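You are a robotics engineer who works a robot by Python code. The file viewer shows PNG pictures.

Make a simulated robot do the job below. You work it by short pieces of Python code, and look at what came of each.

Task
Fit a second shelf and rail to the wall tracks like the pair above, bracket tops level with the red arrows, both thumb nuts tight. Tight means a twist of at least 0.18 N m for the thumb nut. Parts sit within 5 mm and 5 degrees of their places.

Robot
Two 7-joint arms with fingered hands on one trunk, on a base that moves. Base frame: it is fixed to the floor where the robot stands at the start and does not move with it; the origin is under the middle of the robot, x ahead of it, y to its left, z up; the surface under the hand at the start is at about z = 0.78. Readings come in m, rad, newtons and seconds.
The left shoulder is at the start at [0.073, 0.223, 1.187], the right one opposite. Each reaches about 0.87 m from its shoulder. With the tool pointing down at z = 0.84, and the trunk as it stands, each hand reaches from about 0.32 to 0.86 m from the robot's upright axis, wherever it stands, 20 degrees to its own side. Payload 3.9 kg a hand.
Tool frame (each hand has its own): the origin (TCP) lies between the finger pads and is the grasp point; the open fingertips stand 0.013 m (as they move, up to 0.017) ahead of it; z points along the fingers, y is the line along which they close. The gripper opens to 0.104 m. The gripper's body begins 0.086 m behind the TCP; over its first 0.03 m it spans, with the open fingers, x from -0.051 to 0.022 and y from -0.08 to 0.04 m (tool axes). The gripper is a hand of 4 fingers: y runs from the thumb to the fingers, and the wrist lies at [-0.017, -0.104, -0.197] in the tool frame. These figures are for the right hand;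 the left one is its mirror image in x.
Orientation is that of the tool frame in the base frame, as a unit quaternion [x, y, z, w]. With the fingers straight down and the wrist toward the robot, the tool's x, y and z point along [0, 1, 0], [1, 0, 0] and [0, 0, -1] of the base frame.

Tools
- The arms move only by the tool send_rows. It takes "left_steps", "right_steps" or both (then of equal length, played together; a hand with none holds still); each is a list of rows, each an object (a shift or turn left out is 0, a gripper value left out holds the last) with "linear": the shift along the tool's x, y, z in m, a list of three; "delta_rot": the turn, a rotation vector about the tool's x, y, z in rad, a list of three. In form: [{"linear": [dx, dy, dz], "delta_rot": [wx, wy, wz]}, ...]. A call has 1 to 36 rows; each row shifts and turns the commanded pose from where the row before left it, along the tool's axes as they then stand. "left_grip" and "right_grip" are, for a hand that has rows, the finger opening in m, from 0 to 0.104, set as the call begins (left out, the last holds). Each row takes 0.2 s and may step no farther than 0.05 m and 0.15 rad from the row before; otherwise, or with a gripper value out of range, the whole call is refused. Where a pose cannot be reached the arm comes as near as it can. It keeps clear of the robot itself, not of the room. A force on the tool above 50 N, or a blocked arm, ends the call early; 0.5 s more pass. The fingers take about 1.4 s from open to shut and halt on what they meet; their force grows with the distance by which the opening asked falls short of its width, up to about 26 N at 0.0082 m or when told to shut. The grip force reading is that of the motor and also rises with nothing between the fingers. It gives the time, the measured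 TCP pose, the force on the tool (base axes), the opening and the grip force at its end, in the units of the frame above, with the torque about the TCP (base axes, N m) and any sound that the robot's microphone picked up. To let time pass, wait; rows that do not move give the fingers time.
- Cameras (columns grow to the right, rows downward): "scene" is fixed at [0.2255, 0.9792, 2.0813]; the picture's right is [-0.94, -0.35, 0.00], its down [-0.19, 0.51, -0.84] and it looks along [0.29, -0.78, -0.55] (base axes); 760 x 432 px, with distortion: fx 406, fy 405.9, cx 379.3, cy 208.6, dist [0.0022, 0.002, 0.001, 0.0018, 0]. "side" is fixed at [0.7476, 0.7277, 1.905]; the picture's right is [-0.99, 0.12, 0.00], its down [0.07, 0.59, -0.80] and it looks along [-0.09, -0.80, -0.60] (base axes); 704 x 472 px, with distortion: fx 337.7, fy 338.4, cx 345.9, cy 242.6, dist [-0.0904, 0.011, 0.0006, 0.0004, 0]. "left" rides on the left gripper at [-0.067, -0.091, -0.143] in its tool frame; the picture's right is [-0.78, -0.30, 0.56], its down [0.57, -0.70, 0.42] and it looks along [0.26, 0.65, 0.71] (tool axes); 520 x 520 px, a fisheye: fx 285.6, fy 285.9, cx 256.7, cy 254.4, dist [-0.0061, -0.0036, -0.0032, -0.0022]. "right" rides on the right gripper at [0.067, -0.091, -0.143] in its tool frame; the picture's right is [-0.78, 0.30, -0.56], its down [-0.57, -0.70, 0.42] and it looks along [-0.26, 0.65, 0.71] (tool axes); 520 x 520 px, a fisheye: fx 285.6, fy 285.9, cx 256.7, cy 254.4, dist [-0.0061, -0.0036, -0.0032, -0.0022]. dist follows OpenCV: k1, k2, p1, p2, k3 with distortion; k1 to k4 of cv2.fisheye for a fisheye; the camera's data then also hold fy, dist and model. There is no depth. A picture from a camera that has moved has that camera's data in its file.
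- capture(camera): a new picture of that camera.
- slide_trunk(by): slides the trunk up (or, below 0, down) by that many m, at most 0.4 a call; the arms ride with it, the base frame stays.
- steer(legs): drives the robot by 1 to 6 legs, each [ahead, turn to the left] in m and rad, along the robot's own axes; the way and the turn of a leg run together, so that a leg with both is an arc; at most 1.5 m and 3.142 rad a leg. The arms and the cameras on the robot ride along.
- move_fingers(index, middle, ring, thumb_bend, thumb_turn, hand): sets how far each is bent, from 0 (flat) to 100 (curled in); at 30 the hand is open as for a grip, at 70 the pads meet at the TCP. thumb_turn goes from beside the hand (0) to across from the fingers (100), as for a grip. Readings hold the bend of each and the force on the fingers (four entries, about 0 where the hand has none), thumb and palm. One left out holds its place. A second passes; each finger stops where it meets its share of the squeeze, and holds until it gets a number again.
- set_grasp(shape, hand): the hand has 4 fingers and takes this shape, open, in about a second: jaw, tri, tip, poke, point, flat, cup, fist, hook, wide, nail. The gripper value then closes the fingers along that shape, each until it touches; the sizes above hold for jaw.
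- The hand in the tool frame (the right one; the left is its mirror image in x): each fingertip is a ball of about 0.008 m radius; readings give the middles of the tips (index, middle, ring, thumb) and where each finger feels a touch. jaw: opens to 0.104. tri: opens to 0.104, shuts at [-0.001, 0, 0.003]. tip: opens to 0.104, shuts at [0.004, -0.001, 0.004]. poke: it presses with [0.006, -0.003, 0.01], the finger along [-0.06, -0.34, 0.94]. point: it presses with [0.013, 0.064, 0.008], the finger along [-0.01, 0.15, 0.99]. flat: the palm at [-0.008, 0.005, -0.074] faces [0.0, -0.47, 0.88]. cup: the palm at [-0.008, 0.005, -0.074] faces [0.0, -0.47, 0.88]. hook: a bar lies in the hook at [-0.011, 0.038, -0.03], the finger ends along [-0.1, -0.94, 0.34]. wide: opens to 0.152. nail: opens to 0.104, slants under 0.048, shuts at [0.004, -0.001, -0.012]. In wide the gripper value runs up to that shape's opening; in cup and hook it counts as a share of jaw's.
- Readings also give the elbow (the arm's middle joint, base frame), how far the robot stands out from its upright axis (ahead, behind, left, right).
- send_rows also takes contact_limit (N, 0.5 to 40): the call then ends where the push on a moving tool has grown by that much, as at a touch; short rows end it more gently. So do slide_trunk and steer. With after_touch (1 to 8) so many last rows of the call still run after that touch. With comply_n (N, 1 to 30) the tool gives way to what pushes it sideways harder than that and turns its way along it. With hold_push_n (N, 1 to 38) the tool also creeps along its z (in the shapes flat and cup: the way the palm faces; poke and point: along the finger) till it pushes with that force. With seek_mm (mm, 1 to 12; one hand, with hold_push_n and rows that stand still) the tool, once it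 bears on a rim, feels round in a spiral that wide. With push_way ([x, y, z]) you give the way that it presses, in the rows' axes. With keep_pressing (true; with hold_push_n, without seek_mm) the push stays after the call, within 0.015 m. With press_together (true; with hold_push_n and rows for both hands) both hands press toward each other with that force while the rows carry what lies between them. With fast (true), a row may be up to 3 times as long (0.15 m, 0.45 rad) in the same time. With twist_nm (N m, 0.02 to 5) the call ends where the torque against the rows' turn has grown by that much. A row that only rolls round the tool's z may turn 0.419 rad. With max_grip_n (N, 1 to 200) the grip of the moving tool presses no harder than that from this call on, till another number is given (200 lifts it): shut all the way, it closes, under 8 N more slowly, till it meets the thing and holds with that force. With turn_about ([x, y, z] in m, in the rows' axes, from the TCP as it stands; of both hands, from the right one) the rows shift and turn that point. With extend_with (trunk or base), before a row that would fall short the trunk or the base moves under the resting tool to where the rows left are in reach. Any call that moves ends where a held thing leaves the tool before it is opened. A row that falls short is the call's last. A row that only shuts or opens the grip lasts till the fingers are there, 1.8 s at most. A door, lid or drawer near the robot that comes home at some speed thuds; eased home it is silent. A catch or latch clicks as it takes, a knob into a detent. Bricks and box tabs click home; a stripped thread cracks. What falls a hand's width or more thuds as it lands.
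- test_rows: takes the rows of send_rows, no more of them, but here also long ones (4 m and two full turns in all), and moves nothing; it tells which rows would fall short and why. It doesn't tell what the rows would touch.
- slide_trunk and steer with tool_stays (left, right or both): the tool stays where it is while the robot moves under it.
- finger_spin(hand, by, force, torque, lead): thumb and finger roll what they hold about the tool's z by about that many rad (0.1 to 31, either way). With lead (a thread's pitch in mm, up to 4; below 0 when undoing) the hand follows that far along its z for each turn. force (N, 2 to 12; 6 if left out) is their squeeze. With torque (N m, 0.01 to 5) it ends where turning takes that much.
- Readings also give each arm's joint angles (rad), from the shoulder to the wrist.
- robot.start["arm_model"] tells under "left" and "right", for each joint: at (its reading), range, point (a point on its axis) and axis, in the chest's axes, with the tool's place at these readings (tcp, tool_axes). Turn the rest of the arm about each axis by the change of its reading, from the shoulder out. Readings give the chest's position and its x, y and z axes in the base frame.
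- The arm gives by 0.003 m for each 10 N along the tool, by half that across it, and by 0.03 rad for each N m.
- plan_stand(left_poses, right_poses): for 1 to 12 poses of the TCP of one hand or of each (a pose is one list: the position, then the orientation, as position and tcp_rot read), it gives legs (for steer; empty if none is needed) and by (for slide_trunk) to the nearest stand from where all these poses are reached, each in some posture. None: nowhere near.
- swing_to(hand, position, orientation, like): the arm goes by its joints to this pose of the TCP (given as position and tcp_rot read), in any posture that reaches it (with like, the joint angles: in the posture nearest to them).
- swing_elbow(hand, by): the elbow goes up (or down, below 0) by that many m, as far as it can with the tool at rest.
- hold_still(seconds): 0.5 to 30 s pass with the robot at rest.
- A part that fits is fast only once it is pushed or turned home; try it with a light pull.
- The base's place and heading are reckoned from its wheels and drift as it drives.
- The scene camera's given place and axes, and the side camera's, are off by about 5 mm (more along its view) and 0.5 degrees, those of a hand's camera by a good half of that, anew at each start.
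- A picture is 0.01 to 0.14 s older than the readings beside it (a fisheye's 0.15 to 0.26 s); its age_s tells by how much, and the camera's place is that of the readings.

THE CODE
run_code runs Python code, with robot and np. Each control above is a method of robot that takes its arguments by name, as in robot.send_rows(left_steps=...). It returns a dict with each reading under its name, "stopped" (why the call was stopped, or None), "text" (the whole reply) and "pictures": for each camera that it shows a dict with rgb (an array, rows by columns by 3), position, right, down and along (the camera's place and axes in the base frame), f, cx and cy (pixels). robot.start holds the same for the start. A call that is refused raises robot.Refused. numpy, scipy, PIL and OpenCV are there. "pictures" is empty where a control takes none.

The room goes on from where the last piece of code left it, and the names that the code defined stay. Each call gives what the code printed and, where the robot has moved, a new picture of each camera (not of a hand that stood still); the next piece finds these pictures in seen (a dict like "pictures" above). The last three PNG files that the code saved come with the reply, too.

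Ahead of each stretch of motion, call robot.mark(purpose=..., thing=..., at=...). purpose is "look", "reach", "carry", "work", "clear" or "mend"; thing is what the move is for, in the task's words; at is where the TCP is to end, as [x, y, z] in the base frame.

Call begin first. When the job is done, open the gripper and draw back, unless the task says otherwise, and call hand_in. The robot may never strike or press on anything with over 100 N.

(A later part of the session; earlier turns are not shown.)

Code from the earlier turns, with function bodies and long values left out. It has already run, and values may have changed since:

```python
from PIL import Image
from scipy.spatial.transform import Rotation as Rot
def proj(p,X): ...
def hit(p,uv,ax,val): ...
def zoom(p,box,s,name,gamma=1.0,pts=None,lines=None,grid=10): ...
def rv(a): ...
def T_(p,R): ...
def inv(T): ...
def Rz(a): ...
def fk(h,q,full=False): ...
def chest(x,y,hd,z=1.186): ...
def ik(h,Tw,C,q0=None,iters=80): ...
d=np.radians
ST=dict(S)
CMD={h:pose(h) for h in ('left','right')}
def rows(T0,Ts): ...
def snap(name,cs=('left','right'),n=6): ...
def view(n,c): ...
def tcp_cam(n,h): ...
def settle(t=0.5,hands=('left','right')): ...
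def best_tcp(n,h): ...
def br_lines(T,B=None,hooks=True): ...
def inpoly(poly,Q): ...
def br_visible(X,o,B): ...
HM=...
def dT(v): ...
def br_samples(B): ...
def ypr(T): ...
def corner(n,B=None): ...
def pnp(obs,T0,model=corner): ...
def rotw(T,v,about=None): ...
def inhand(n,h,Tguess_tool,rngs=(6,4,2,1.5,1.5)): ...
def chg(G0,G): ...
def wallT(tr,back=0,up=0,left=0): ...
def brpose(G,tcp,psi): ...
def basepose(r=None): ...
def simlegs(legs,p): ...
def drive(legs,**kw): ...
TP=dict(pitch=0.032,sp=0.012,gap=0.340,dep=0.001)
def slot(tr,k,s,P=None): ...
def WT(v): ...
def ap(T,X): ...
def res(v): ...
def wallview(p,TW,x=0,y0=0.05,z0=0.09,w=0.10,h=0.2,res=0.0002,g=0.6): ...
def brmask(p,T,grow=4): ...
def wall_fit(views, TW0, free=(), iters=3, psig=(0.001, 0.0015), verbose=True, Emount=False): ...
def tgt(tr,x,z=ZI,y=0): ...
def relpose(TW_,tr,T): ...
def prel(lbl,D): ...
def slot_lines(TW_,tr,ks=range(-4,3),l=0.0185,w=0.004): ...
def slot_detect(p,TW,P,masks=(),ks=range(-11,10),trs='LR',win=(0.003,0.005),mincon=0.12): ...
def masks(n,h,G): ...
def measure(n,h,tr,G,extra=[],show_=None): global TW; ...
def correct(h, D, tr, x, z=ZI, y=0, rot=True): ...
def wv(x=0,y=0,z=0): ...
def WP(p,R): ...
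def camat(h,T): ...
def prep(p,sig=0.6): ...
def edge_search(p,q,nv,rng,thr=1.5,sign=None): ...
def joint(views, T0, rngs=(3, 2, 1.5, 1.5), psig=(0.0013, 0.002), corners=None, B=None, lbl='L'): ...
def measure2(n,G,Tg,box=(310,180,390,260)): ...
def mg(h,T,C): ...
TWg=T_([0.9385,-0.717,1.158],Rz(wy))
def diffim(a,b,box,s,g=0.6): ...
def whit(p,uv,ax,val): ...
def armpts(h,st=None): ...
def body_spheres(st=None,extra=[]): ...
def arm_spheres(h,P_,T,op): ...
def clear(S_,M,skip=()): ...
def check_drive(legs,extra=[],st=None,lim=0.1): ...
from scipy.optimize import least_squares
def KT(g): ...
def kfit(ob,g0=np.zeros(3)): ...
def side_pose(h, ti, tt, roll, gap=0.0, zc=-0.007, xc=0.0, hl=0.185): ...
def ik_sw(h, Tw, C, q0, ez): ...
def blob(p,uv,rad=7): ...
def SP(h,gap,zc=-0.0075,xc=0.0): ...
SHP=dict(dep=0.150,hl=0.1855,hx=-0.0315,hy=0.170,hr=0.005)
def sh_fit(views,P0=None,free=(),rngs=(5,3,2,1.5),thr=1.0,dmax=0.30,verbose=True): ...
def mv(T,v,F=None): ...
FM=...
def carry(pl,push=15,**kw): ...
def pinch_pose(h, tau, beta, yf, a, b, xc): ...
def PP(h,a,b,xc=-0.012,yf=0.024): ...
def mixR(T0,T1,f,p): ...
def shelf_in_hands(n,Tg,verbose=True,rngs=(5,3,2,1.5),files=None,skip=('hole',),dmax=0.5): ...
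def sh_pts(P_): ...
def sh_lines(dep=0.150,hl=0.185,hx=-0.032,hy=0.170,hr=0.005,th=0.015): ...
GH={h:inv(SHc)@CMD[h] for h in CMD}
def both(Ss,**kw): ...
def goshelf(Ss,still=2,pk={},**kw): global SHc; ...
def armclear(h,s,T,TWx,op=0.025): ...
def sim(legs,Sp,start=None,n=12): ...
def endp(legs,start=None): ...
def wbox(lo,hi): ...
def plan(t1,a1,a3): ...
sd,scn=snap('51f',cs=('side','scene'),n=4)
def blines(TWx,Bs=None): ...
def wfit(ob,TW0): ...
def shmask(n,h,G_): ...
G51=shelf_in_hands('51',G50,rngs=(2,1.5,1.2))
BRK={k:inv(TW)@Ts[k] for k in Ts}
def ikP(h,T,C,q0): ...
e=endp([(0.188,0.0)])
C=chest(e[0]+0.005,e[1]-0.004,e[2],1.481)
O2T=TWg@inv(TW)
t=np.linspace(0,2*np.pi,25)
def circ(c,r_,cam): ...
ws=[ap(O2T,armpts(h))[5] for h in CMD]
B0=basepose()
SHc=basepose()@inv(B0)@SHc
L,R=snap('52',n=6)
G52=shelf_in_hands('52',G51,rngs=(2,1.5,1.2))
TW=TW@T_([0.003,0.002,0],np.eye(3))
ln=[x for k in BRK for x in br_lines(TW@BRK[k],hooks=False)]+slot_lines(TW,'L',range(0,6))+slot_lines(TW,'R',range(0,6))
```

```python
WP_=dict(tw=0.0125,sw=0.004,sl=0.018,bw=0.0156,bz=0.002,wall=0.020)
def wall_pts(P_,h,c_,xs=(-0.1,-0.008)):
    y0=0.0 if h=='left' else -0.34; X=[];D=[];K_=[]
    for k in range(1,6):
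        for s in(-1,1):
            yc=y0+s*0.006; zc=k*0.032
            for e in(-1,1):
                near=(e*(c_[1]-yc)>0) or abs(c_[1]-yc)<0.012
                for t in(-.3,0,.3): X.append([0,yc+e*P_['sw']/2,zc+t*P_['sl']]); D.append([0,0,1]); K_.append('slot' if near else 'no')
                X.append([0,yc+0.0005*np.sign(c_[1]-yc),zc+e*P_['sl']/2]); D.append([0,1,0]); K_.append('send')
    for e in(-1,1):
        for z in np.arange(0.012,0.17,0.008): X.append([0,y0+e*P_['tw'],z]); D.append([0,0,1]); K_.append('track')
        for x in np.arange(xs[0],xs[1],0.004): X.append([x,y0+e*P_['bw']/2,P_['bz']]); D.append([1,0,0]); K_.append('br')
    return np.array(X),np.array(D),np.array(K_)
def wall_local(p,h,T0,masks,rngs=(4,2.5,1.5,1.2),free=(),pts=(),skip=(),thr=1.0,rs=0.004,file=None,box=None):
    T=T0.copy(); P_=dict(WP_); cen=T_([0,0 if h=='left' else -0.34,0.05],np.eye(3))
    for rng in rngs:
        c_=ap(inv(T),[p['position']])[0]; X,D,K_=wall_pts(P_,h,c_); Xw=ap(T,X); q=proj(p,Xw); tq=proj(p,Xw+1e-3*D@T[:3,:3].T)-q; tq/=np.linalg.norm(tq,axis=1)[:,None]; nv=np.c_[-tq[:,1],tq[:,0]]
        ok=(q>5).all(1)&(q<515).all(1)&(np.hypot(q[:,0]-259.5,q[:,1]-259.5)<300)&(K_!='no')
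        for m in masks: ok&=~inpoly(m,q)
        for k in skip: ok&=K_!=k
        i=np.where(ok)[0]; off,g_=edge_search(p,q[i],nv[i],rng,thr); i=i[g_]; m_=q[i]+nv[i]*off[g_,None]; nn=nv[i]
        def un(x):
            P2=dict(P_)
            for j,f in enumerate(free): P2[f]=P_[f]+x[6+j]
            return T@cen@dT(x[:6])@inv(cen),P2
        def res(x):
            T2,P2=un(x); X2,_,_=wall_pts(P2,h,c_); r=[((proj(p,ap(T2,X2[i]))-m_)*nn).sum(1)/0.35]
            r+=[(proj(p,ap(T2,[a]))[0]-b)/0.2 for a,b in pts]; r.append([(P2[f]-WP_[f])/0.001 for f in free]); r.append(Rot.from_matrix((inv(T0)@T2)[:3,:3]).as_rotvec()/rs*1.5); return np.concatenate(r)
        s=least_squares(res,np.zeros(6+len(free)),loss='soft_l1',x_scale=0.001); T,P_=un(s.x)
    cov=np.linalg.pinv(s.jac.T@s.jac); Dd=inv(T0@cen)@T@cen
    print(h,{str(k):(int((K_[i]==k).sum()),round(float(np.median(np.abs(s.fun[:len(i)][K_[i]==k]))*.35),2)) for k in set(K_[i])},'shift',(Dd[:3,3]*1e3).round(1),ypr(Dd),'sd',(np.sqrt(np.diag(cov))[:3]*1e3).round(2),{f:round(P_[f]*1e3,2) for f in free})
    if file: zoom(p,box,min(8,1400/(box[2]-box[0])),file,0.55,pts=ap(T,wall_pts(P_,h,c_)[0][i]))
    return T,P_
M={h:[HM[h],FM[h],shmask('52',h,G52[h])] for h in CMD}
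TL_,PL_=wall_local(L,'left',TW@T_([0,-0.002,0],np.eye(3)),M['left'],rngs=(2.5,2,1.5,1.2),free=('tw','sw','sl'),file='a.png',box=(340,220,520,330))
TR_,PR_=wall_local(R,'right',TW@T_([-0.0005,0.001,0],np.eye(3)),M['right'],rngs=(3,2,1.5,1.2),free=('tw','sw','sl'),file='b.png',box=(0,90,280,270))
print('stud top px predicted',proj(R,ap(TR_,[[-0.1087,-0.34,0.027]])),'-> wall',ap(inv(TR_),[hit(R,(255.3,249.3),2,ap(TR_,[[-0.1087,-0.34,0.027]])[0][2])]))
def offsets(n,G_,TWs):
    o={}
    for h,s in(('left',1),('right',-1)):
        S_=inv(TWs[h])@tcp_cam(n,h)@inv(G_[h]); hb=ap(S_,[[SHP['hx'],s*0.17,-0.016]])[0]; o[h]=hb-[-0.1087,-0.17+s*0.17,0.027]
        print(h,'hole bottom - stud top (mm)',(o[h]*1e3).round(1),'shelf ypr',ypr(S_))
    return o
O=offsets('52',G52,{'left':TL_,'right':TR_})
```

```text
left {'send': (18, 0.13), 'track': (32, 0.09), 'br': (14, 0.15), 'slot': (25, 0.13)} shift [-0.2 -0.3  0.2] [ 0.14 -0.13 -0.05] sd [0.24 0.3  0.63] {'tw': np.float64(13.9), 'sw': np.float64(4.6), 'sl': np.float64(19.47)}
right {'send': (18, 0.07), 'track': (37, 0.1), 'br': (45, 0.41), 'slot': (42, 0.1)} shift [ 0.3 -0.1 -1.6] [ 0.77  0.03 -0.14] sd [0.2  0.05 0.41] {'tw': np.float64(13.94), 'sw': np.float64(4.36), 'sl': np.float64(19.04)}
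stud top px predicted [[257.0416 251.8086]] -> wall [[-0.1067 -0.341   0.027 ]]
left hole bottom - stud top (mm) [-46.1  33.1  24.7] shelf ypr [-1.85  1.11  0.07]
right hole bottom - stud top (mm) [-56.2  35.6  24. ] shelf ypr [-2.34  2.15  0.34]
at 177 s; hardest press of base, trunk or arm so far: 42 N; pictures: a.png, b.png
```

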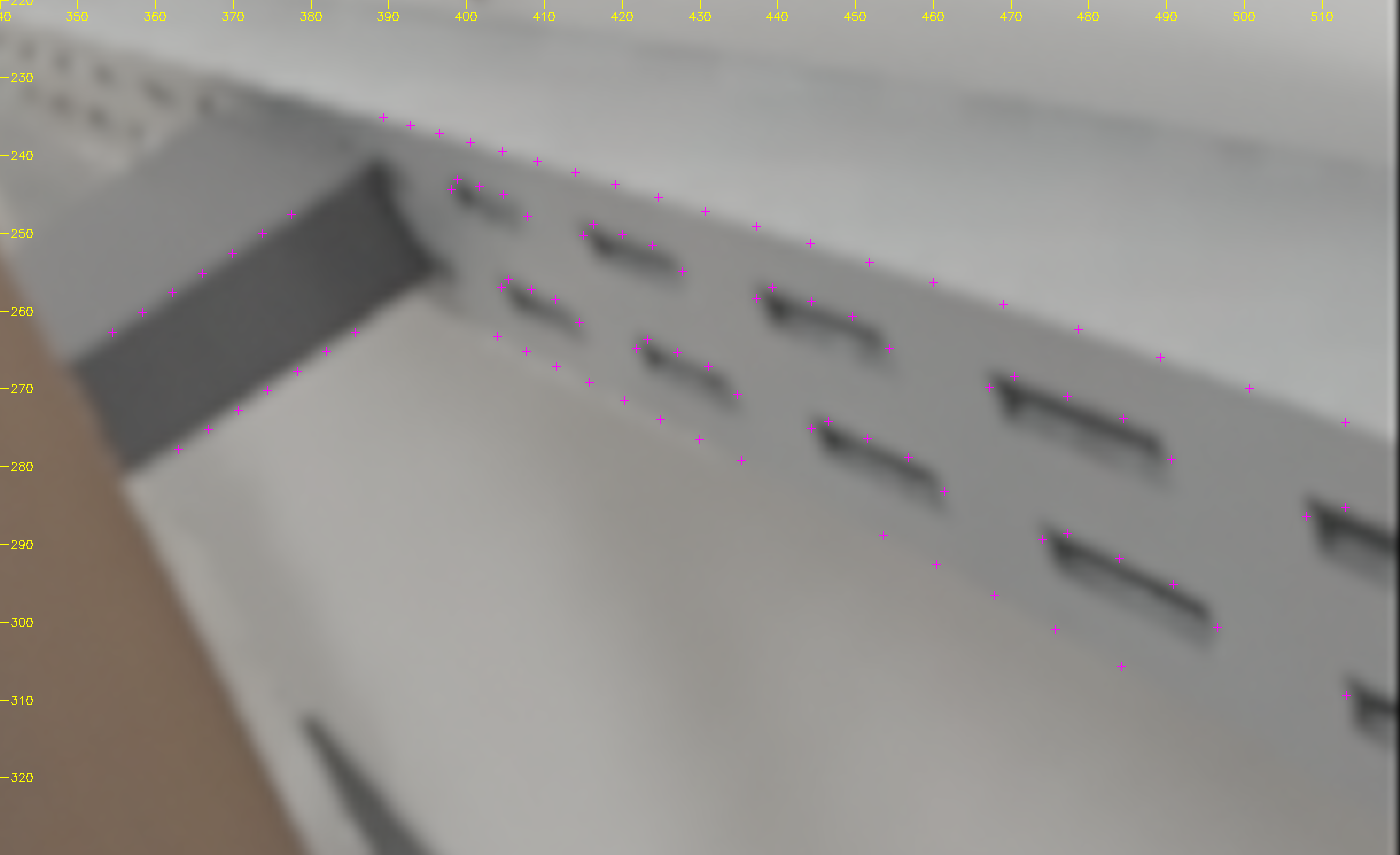

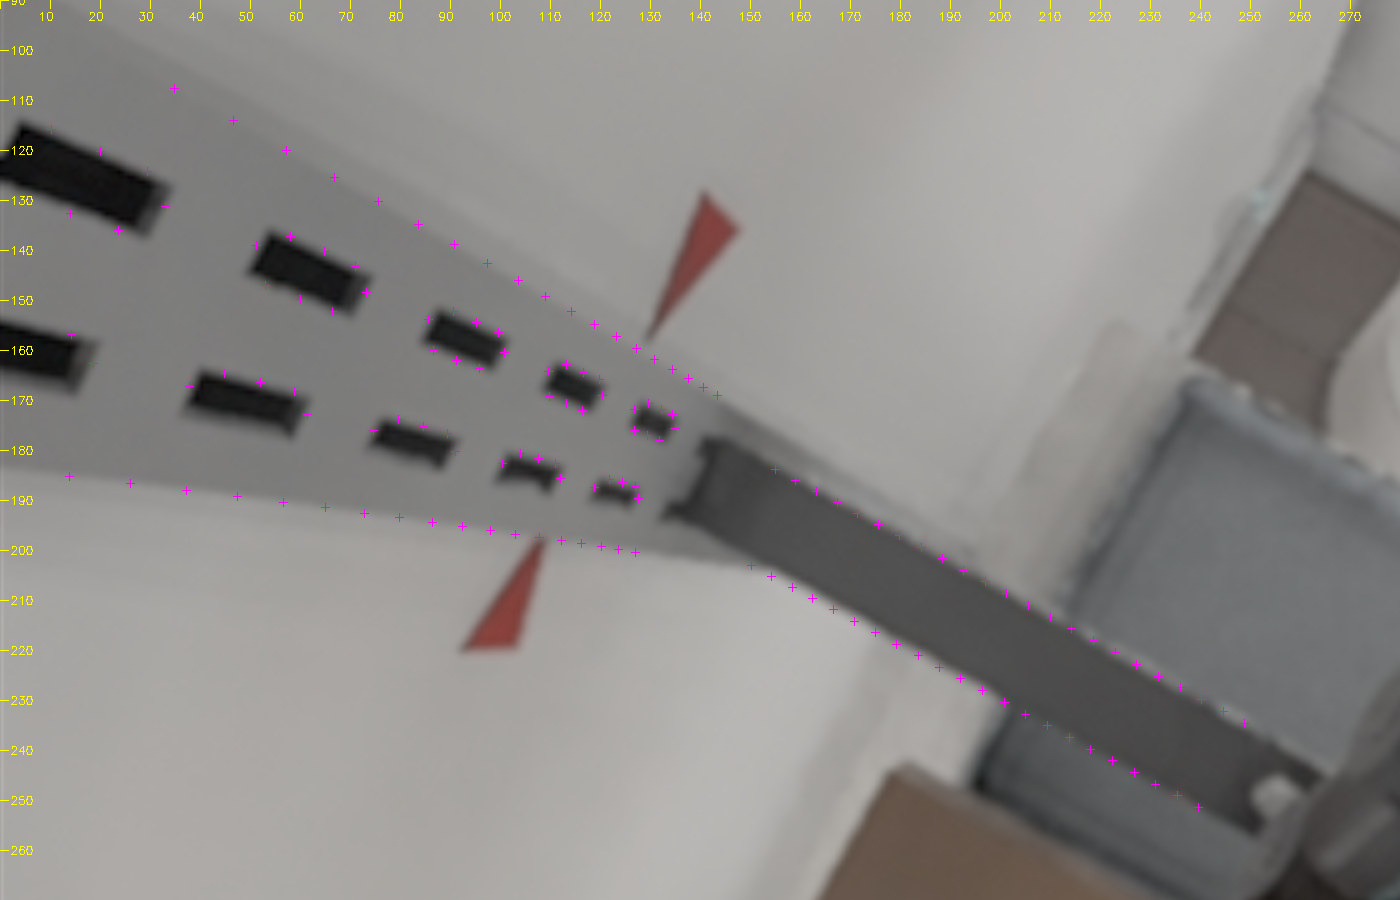

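```python
WP_.update(tw=0.0139,sw=0.0044,sl=0.0192)
def reset_shelf(n,G_):
    global SHc,GH
    Ss=[CMD[h]@inv(G_[h]) for h in CMD]; SHc=T_(np.mean([x[:3,3] for x in Ss],0),Rot.from_matrix([x[:3,:3] for x in Ss]).mean().as_matrix()); GH={h:inv(SHc)@CMD[h] for h in CMD}
reset_shelf('52',G52); print((inv(TW)@SHc)[:3,3],ypr(inv(TW)@SHc))
def corr(O,dx=0.0,dz=None,pitch=0.0,roll=True):
    # rigid move of the shelf that brings the holes over the studs
    hb=ap(SHc,[[SHP['hx'],0,-0.016]])[0]; m=(O['left']+O['right'])/2; dd=O['left']-O['right']
    Rw=TW[:3,:3]@Rz(dd[0]/0.34)@rv([-dd[2]/0.34 if roll else 0,pitch,0])@TW[:3,:3].T
    t=TW[:3,:3]@np.array([-m[0]+dx,-m[1],0 if dz is None else dz-m[2]])
    return T_(hb+t,Rw)@T_(-hb,np.eye(3))@SHc
S2=corr(O,dx=-0.002,pitch=d(-1.4),roll=False); print((inv(TW)@S2)[:3,3],ypr(inv(TW)@S2))
x,pl=both(S2,n=8,ease=0.35); t=robot.test_rows(**{h+'_steps':rows(CMD[h],x) for h,x in pl.items()}); print(t['text'][:60])
if 'every row is in reach' in t['text']:
    robot.mark(purpose='carry',thing='shelf',at=(S2@GH['left'])[:3,3].tolist())
    r=goshelf(S2,still=3,pk=dict(n=8,ease=0.35))
    L,R=snap('53',n=6); G53=shelf_in_hands('53',G52,rngs=(2,1.5,1.2))
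    print('right elbow',ap(inv(TW),[r['right_elbow']]))
    ln=[x for k in BRK for x in br_lines(TW@BRK[k],hooks=False)]+slot_lines(TW,'L',range(0,6))+slot_lines(TW,'R',range(0,6))
    zoom(L,(260,160,520,400),4,'a.png',0.5,grid=20); zoom(R,(0,160,260,400),4,'b.png',0.5,grid=20)
```

```text
[-0.1283 -0.1385  0.0661] [-1.49  1.56  0.12]
[-0.0795 -0.1719  0.0669] [0.21 0.16 0.16]
every row is in reach
left fingertips at the last pose, as n
t 180.1 stopped: None | base [0.151, -0.6558, -0.174] chest [0.152, -0.6542, 1.4802]
left [0.8635, -0.7105, 1.2204] dev [ 0.7  0.3 -0.5] [0.1 0.2 0.3] F [-0.5, -2.7, -3.0] M [-0.49, 0.01, 0.04] open 0.0244 grip 14.6 ff [11.4, 1.8, 4.4, 0.1, 15.1, 0.0] q [ 0.93  0.21 -0.36  1.18  0.6  -1.73  2.3 ]
right [0.832, -1.0478, 1.2193] dev [ 0.9 -0.  -0.6] [ 0.1 -0.2 -0.1] F [1.4, 2.5, -3.2] M [0.44, -0.07, -0.11] open 0.0247 grip 15.2 ff [8.5, 5.3, 3.5, 0.0, 14.2, 0.0] q [ 1.02  0.53 -0.34  0.85  0.83 -1.64  1.75]
   left_mean force : [-0.13, -0.7, -2.8]
   left_touch : [[-0.0089, 0.0189, -0.0045], [0.0116, 0.0136, -0.0018], [0.0308, 0.0139, -0.004], [0.0022, -0.015, 0.0086]]
   right_mean force : [0.5, 0.66, -2.77]
   right_touch : [[0.0086, 0.0175, -0.0006], [-0.0108, 0.0147, -0.0005], [-0.0314, 0.0158, -0.0055], [-0.0028, -0.0165, 0.0081]]
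   left joints allow a turn about the tool's z of : [2.094, -0.698]
   right joints allow a turn about the tool's z of : [0.175, -2.094]
   hardest press of base, trunk or arm so far : 42 N
   stops so far : 1
elbows [0.5193, -0.4815, 1.3337] [0.4375, -1.0185, 1.3883] bend [61.0, 62.0, 63.0, 61.0, 100.0] [60.0, 62.0, 62.0, 61.0, 100.0]
fit n [{np.str_('end'): 27, np.str_('hole'): 0, np.str_('frontb'): 0, np.str_('backb'): 0, np.str_('endb'): 14, np.str_('back'): 68, np.str_('front'): 47}] med 0.05 {}
left shelf [ 0.8356 -0.8794  1.2253] [-5.06 -0.76 -0.27] TCP in shelf [ 11.9 170.6  -4.7] tips [[21.2, 182.0, -20.8], [2.2, 179.8, -21.6], [-18.3, 179.6, -19.8], [11.5, 156.1, 6.6]]
fit n [{np.str_('end'): 16, np.str_('hole'): 0, np.str_('frontb'): 0, np.str_('backb'): 0, np.str_('endb'): 13, np.str_('back'): 57, np.str_('front'): 41}] med 0.12 {}
right shelf [ 0.8351 -0.8759  1.2271] [-5.14 -1.52  0.33] TCP in shelf [  12.2 -172.5   -6.2] tips [[21.1, -185.8, -23.3], [1.9, -183.9, -21.9], [-18.7, -183.5, -22.7], [12.9, -158.8, 4.2]]
right elbow [[-0.4631 -0.3484  0.2303]]
at 180 s; hardest press of base, trunk or arm so far: 42 N; pictures: scene, right, left, side, a.png, b.png
```

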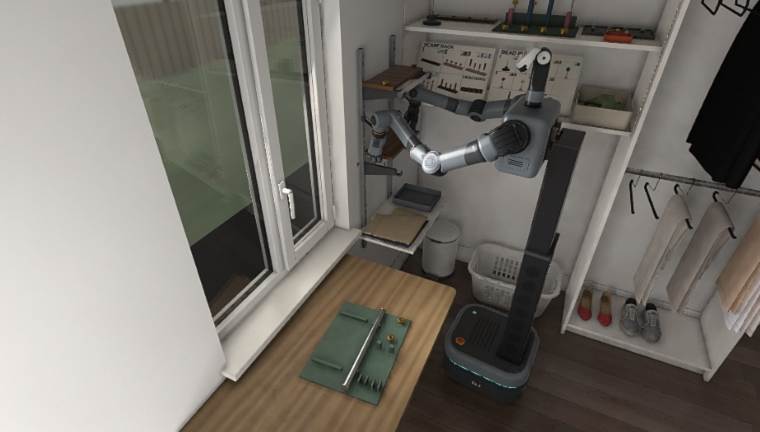

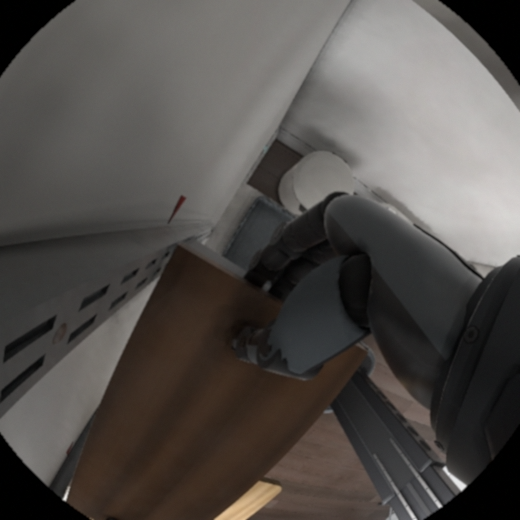

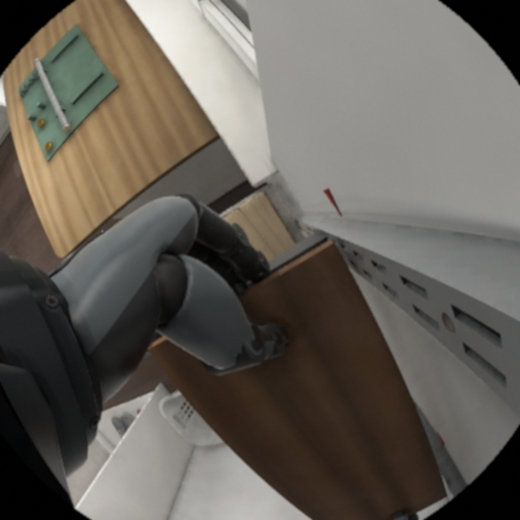

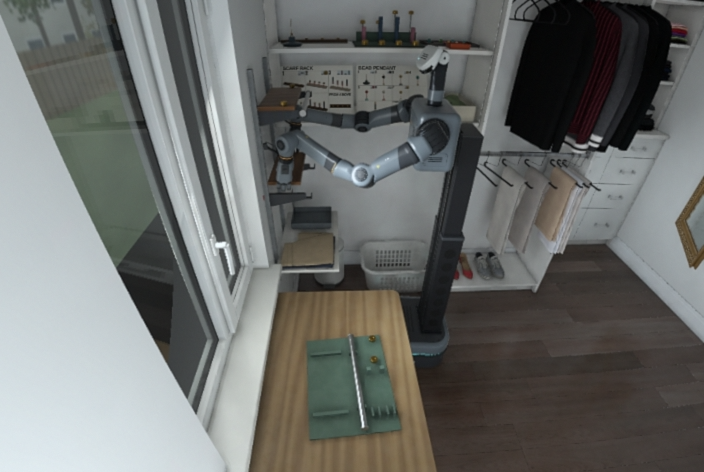

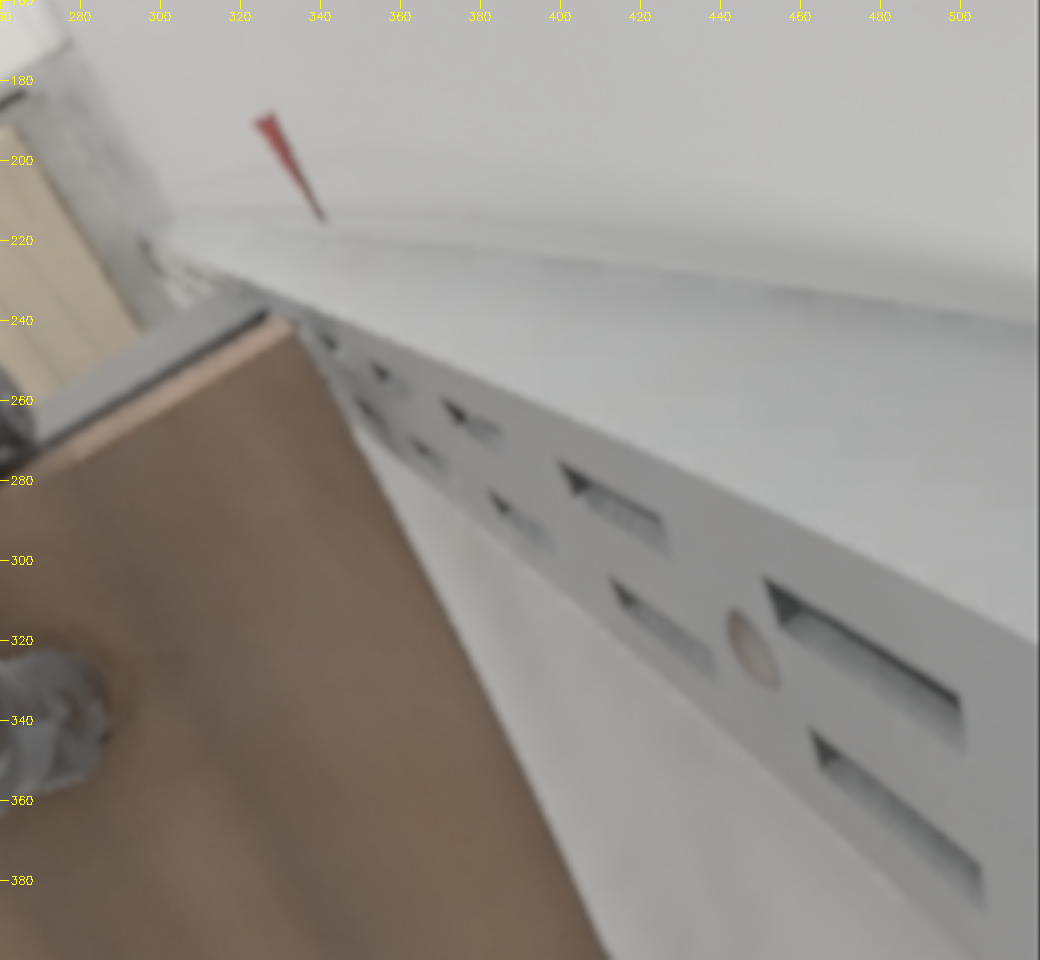

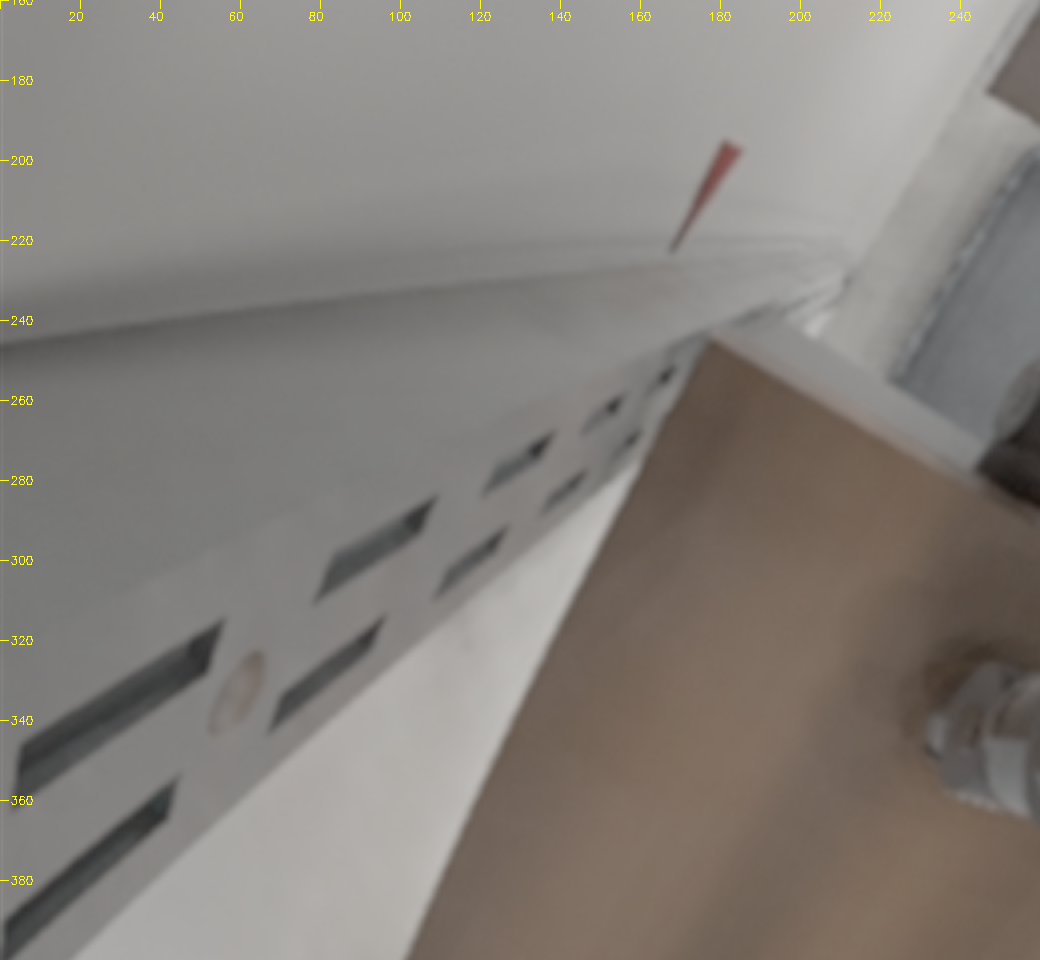

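```python
def wall_pts(P_,h,c_,xs=(-0.1,-0.008)):
    y0=0.0 if h=='left' else -0.34; X=[];D=[];K_=[]
    for k in range(1,7):
        for s in(-1,1):
            yc=y0+s*0.006; zc=k*0.032
            for e in(-1,1):
                near=(e*(c_[1]-yc)>0) or abs(c_[1]-yc)<0.012
                for t in(-.3,0,.3): X.append([0,yc+e*P_['sw']/2,zc+t*P_['sl']]); D.append([0,0,1]); K_.append('slot' if near else ('far' if k>=4 else 'no'))
                X.append([0,yc+0.0005*np.sign(c_[1]-yc),zc+e*P_['sl']/2]); D.append([0,1,0]); K_.append('send' if k>=3 else 'no')
    for e in(-1,1):
        for z in np.arange(0.012,0.205,0.006): X.append([0,y0+e*P_['tw'],z]); D.append([0,0,1]); K_.append('track')
        for x in np.arange(xs[0],xs[1],0.004): X.append([x,y0+e*P_['bw']/2,P_['bz']]); D.append([1,0,0]); K_.append('br')
    return np.array(X),np.array(D),np.array(K_)
def avgT(Ts): return T_(np.mean([x[:3,3] for x in Ts],0),Rot.from_matrix([x[:3,:3] for x in Ts]).mean().as_matrix())
GA={'left':avgT([G51['left'],G52['left'],G53['left']]),'right':avgT([G51['right'],G52['right']])}
M={h:[HM[h],FM[h],shmask('53',h,GA[h])] for h in CMD}
TL2,_=wall_local(L,'left',TL_,M['left'],rngs=(6,4,2.5,1.5,1.2),skip=('br',),file='a.png',box=(290,210,520,420))
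TR2,_=wall_local(R,'right',TR_,M['right'],rngs=(6,4,2.5,1.5,1.2),skip=('br',),file='b.png',box=(0,210,230,420))
O=offsets('53',GA,{'left':TL2,'right':TR2}); O_=offsets('53',G53,{'left':TL2,'right':TR2}); print('dead reckoning'); _=offsets('53',GA,{'left':TL_,'right':TR_})
```

```text
left {'send': (16, 0.19), 'far': (18, 0.15), 'track': (53, 0.09), 'slot': (28, 0.18)} shift [-0.3  0.7 -0.7] [0.01 0.19 0.02] sd [0.11 0.18 0.2 ] {}
right {'send': (14, 0.15), 'far': (18, 0.08), 'track': (37, 0.08), 'slot': (26, 0.2)} shift [-0.8  0.5  1.5] [-0.26  0.06 -0.03] sd [0.13 0.24 0.39] {}
left hole bottom - stud top (mm) [-2.2 -2.  23.6] shelf ypr [-0.16 -0.57 -0.04]
right hole bottom - stud top (mm) [-1.6 -1.1 23.8] shelf ypr [-0.1   0.72  0.42]
left hole bottom - stud top (mm) [-2.1 -2.2 23.4] shelf ypr [-0.04 -0.82 -0.25]
right hole bottom - stud top (mm) [-1.8 -0.9 24.2] shelf ypr [-0.49 -1.62  0.5 ]
dead reckoning
left hole bottom - stud top (mm) [-2.5 -1.4 23.3] shelf ypr [-0.16 -0.38 -0.02]
right hole bottom - stud top (mm) [-2.4 -0.1 25.5] shelf ypr [-0.36  0.78  0.38]
at 180 s; hardest press of base, trunk or arm so far: 42 N; pictures: a.png, b.png
```

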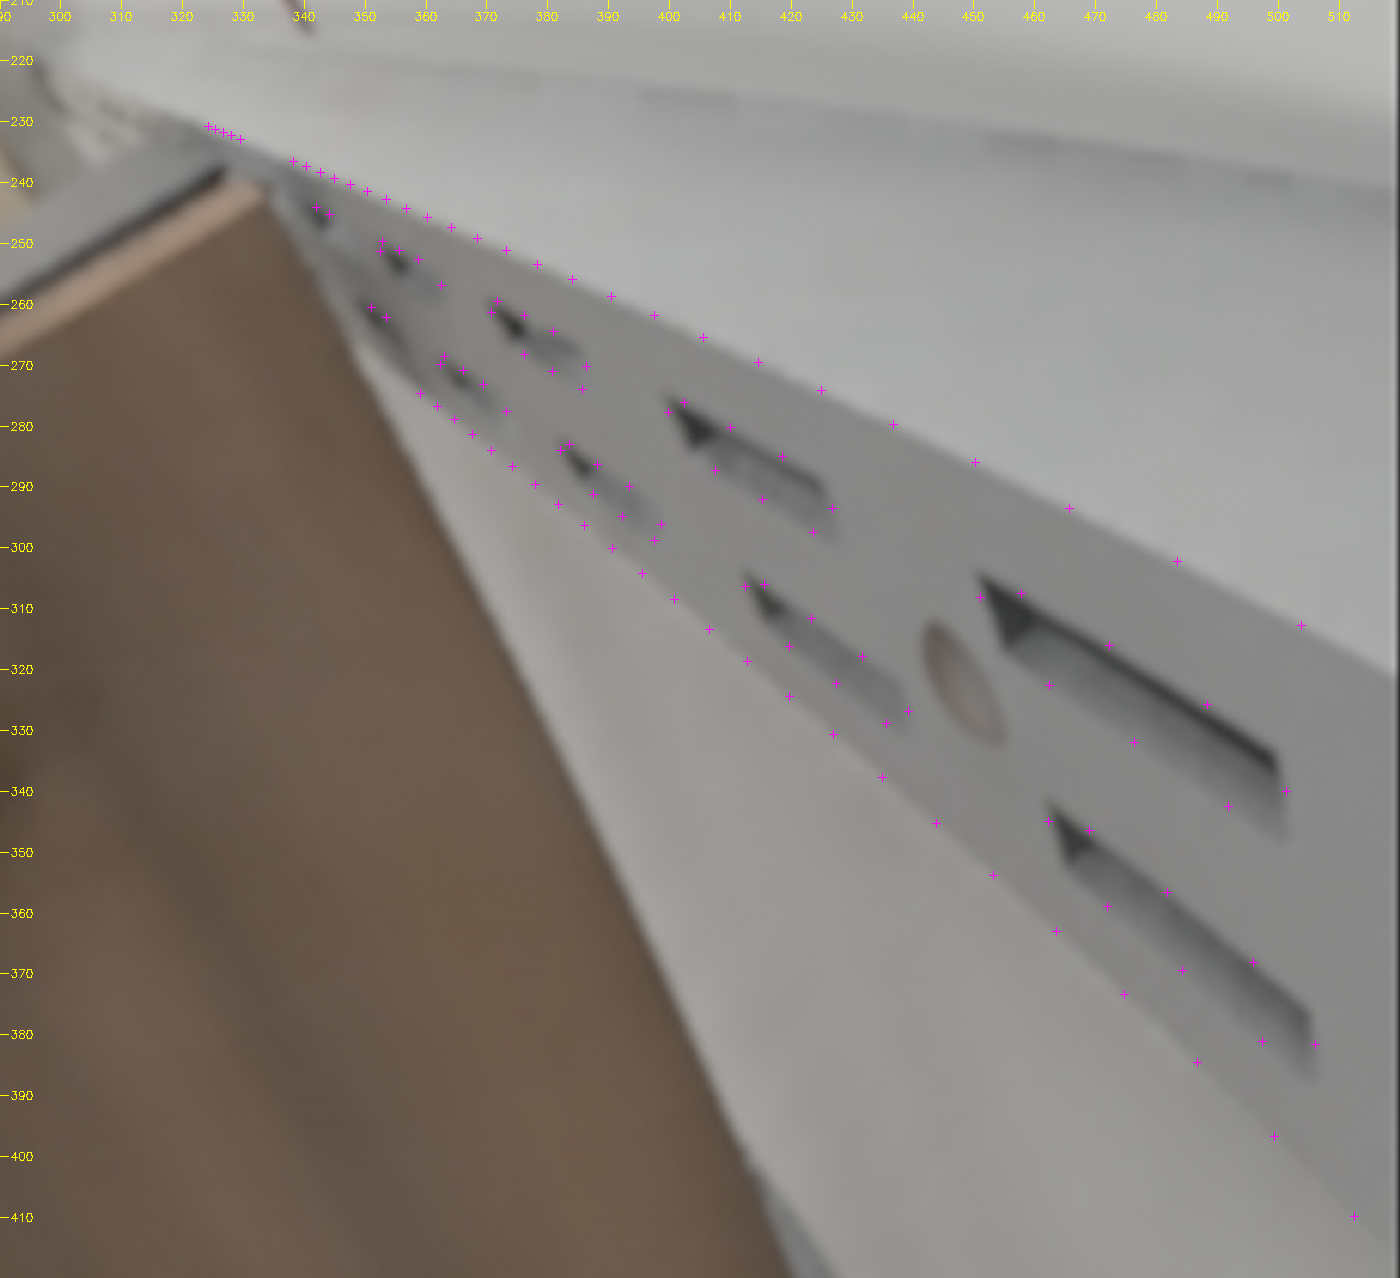

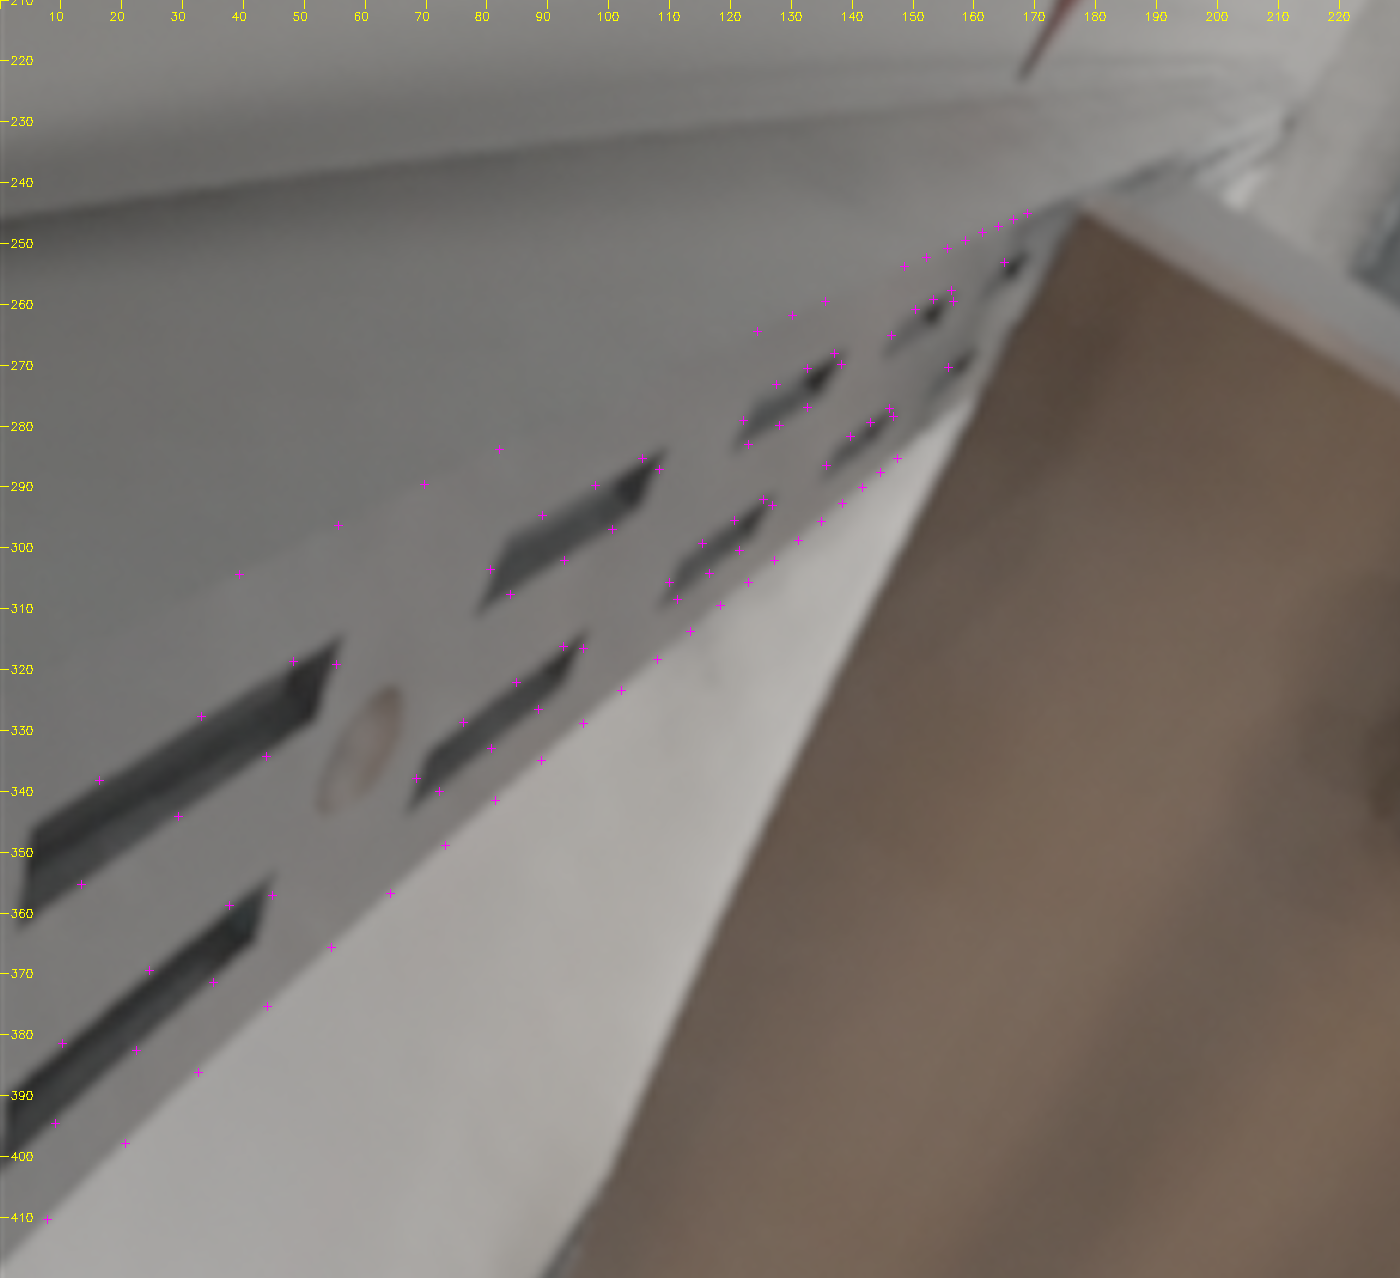

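```python
O['right'][1]+=0.0005
S3=corr(O,dx=-0.0001,dz=0.003); Sm=S3.copy(); Sm[2,3]=SHc[2,3]-0.005
robot.mark(purpose='carry',thing='shelf',at=(S3@GH['left'])[:3,3].tolist())
r=goshelf([Sm,S3],still=3,pk=dict(n=6,ease=0.3),contact_limit=4)
L,R=snap('54',n=6); G54=shelf_in_hands('54',GA,rngs=(1.5,1.2),verbose=False)
M={h:[HM[h],FM[h],shmask('54',h,GA[h])] for h in CMD}
TL3,_=wall_local(L,'left',TL2,M['left'],rngs=(6,4,2.5,1.5,1.2),skip=('br',),file='a.png',box=(290,210,520,420))
TR3,_=wall_local(R,'right',TR2,M['right'],rngs=(6,4,2.5,1.5,1.2),skip=('br',),file='b.png',box=(0,210,230,420))
O=offsets('54',GA,{'left':TL3,'right':TR3}); O_=offsets('54',G54,{'left':TL3,'right':TR3})
```

```text
t 182.1 stopped: None | base [0.1509, -0.6558, -0.174] chest [0.1521, -0.654, 1.4802]
left [0.8651, -0.7097, 1.1999] dev [ 0.1  0.1 -0.4] [ 0.1 -0.1  0.1] F [-0.6, -2.6, -3.2] M [-0.44, 0.03, 0.06] open 0.0244 grip 14.9 ff [11.3, 1.9, 4.3, 0.0, 14.5, 0.0] q [ 0.92  0.21 -0.37  1.14  0.59 -1.68  2.28]
right [0.8317, -1.047, 1.1981] dev [-1.  -0.3 -1. ] [ 0.1 -0.2 -0.1] F [1.0, 2.5, -2.7] M [0.45, -0.06, -0.1] open 0.0248 grip 14.9 ff [8.6, 5.5, 3.6, 0.0, 14.6, 0.1] q [ 1.02  0.51 -0.35  0.8   0.83 -1.58  1.74]
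   left_mean force : [-0.41, -2.59, -2.71]
   left_touch : [[-0.009, 0.0193, -0.0044], [0.0109, 0.0142, -0.0021], [0.0294, 0.0133, -0.0039], [0.0021, -0.0146, 0.008]]
   right_mean force : [0.54, 2.81, -2.31]
   right_touch : [[0.0086, 0.0176, -0.0006], [-0.0107, 0.0144, -0.0003], [-0.0308, 0.0164, -0.0045], [-0.0041, -0.0157, 0.008]]
   left joints allow a turn about the tool's z of : [2.094, -0.524]
   right joints allow a turn about the tool's z of : [0.175, -2.094]
   hardest press of base, trunk or arm so far : 42 N
   stops so far : 1
elbows [0.5187, -0.4834, 1.33] [0.4379, -1.0127, 1.3826] bend [61.0, 62.0, 63.0, 61.0, 100.0] [60.0, 62.0, 62.0, 61.0, 100.0]
left {'send': (14, 0.2), 'far': (14, 0.07), 'track': (40, 0.07), 'slot': (22, 0.07)} shift [ 1.2 -0.7 -1.2] [ 0.09 -0.05  0.14] sd [0.11 0.24 0.23] {}
right {'send': (12, 0.14), 'far': (12, 0.04), 'track': (30, 0.07), 'slot': (24, 0.16)} shift [ 0.6  0.4 -1.2] [-0.05  0.02  0.1 ] sd [0.11 0.21 0.27] {}
left hole bottom - stud top (mm) [1.2 0.1 3.4] shelf ypr [-0.22 -0.62  0.01]
right hole bottom - stud top (mm) [0.1 0.8 1.8] shelf ypr [-0.08  0.76  0.44]
left hole bottom - stud top (mm) [1.2 0.  3.4] shelf ypr [-0.31 -0.97  0.09]
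right hole bottom - stud top (mm) [0.2 1.1 1.3] shelf ypr [-0.06  1.87 -0.04]
at 182 s; hardest press of base, trunk or arm so far: 42 N; pictures: scene, right, left, side, a.png, b.png
```

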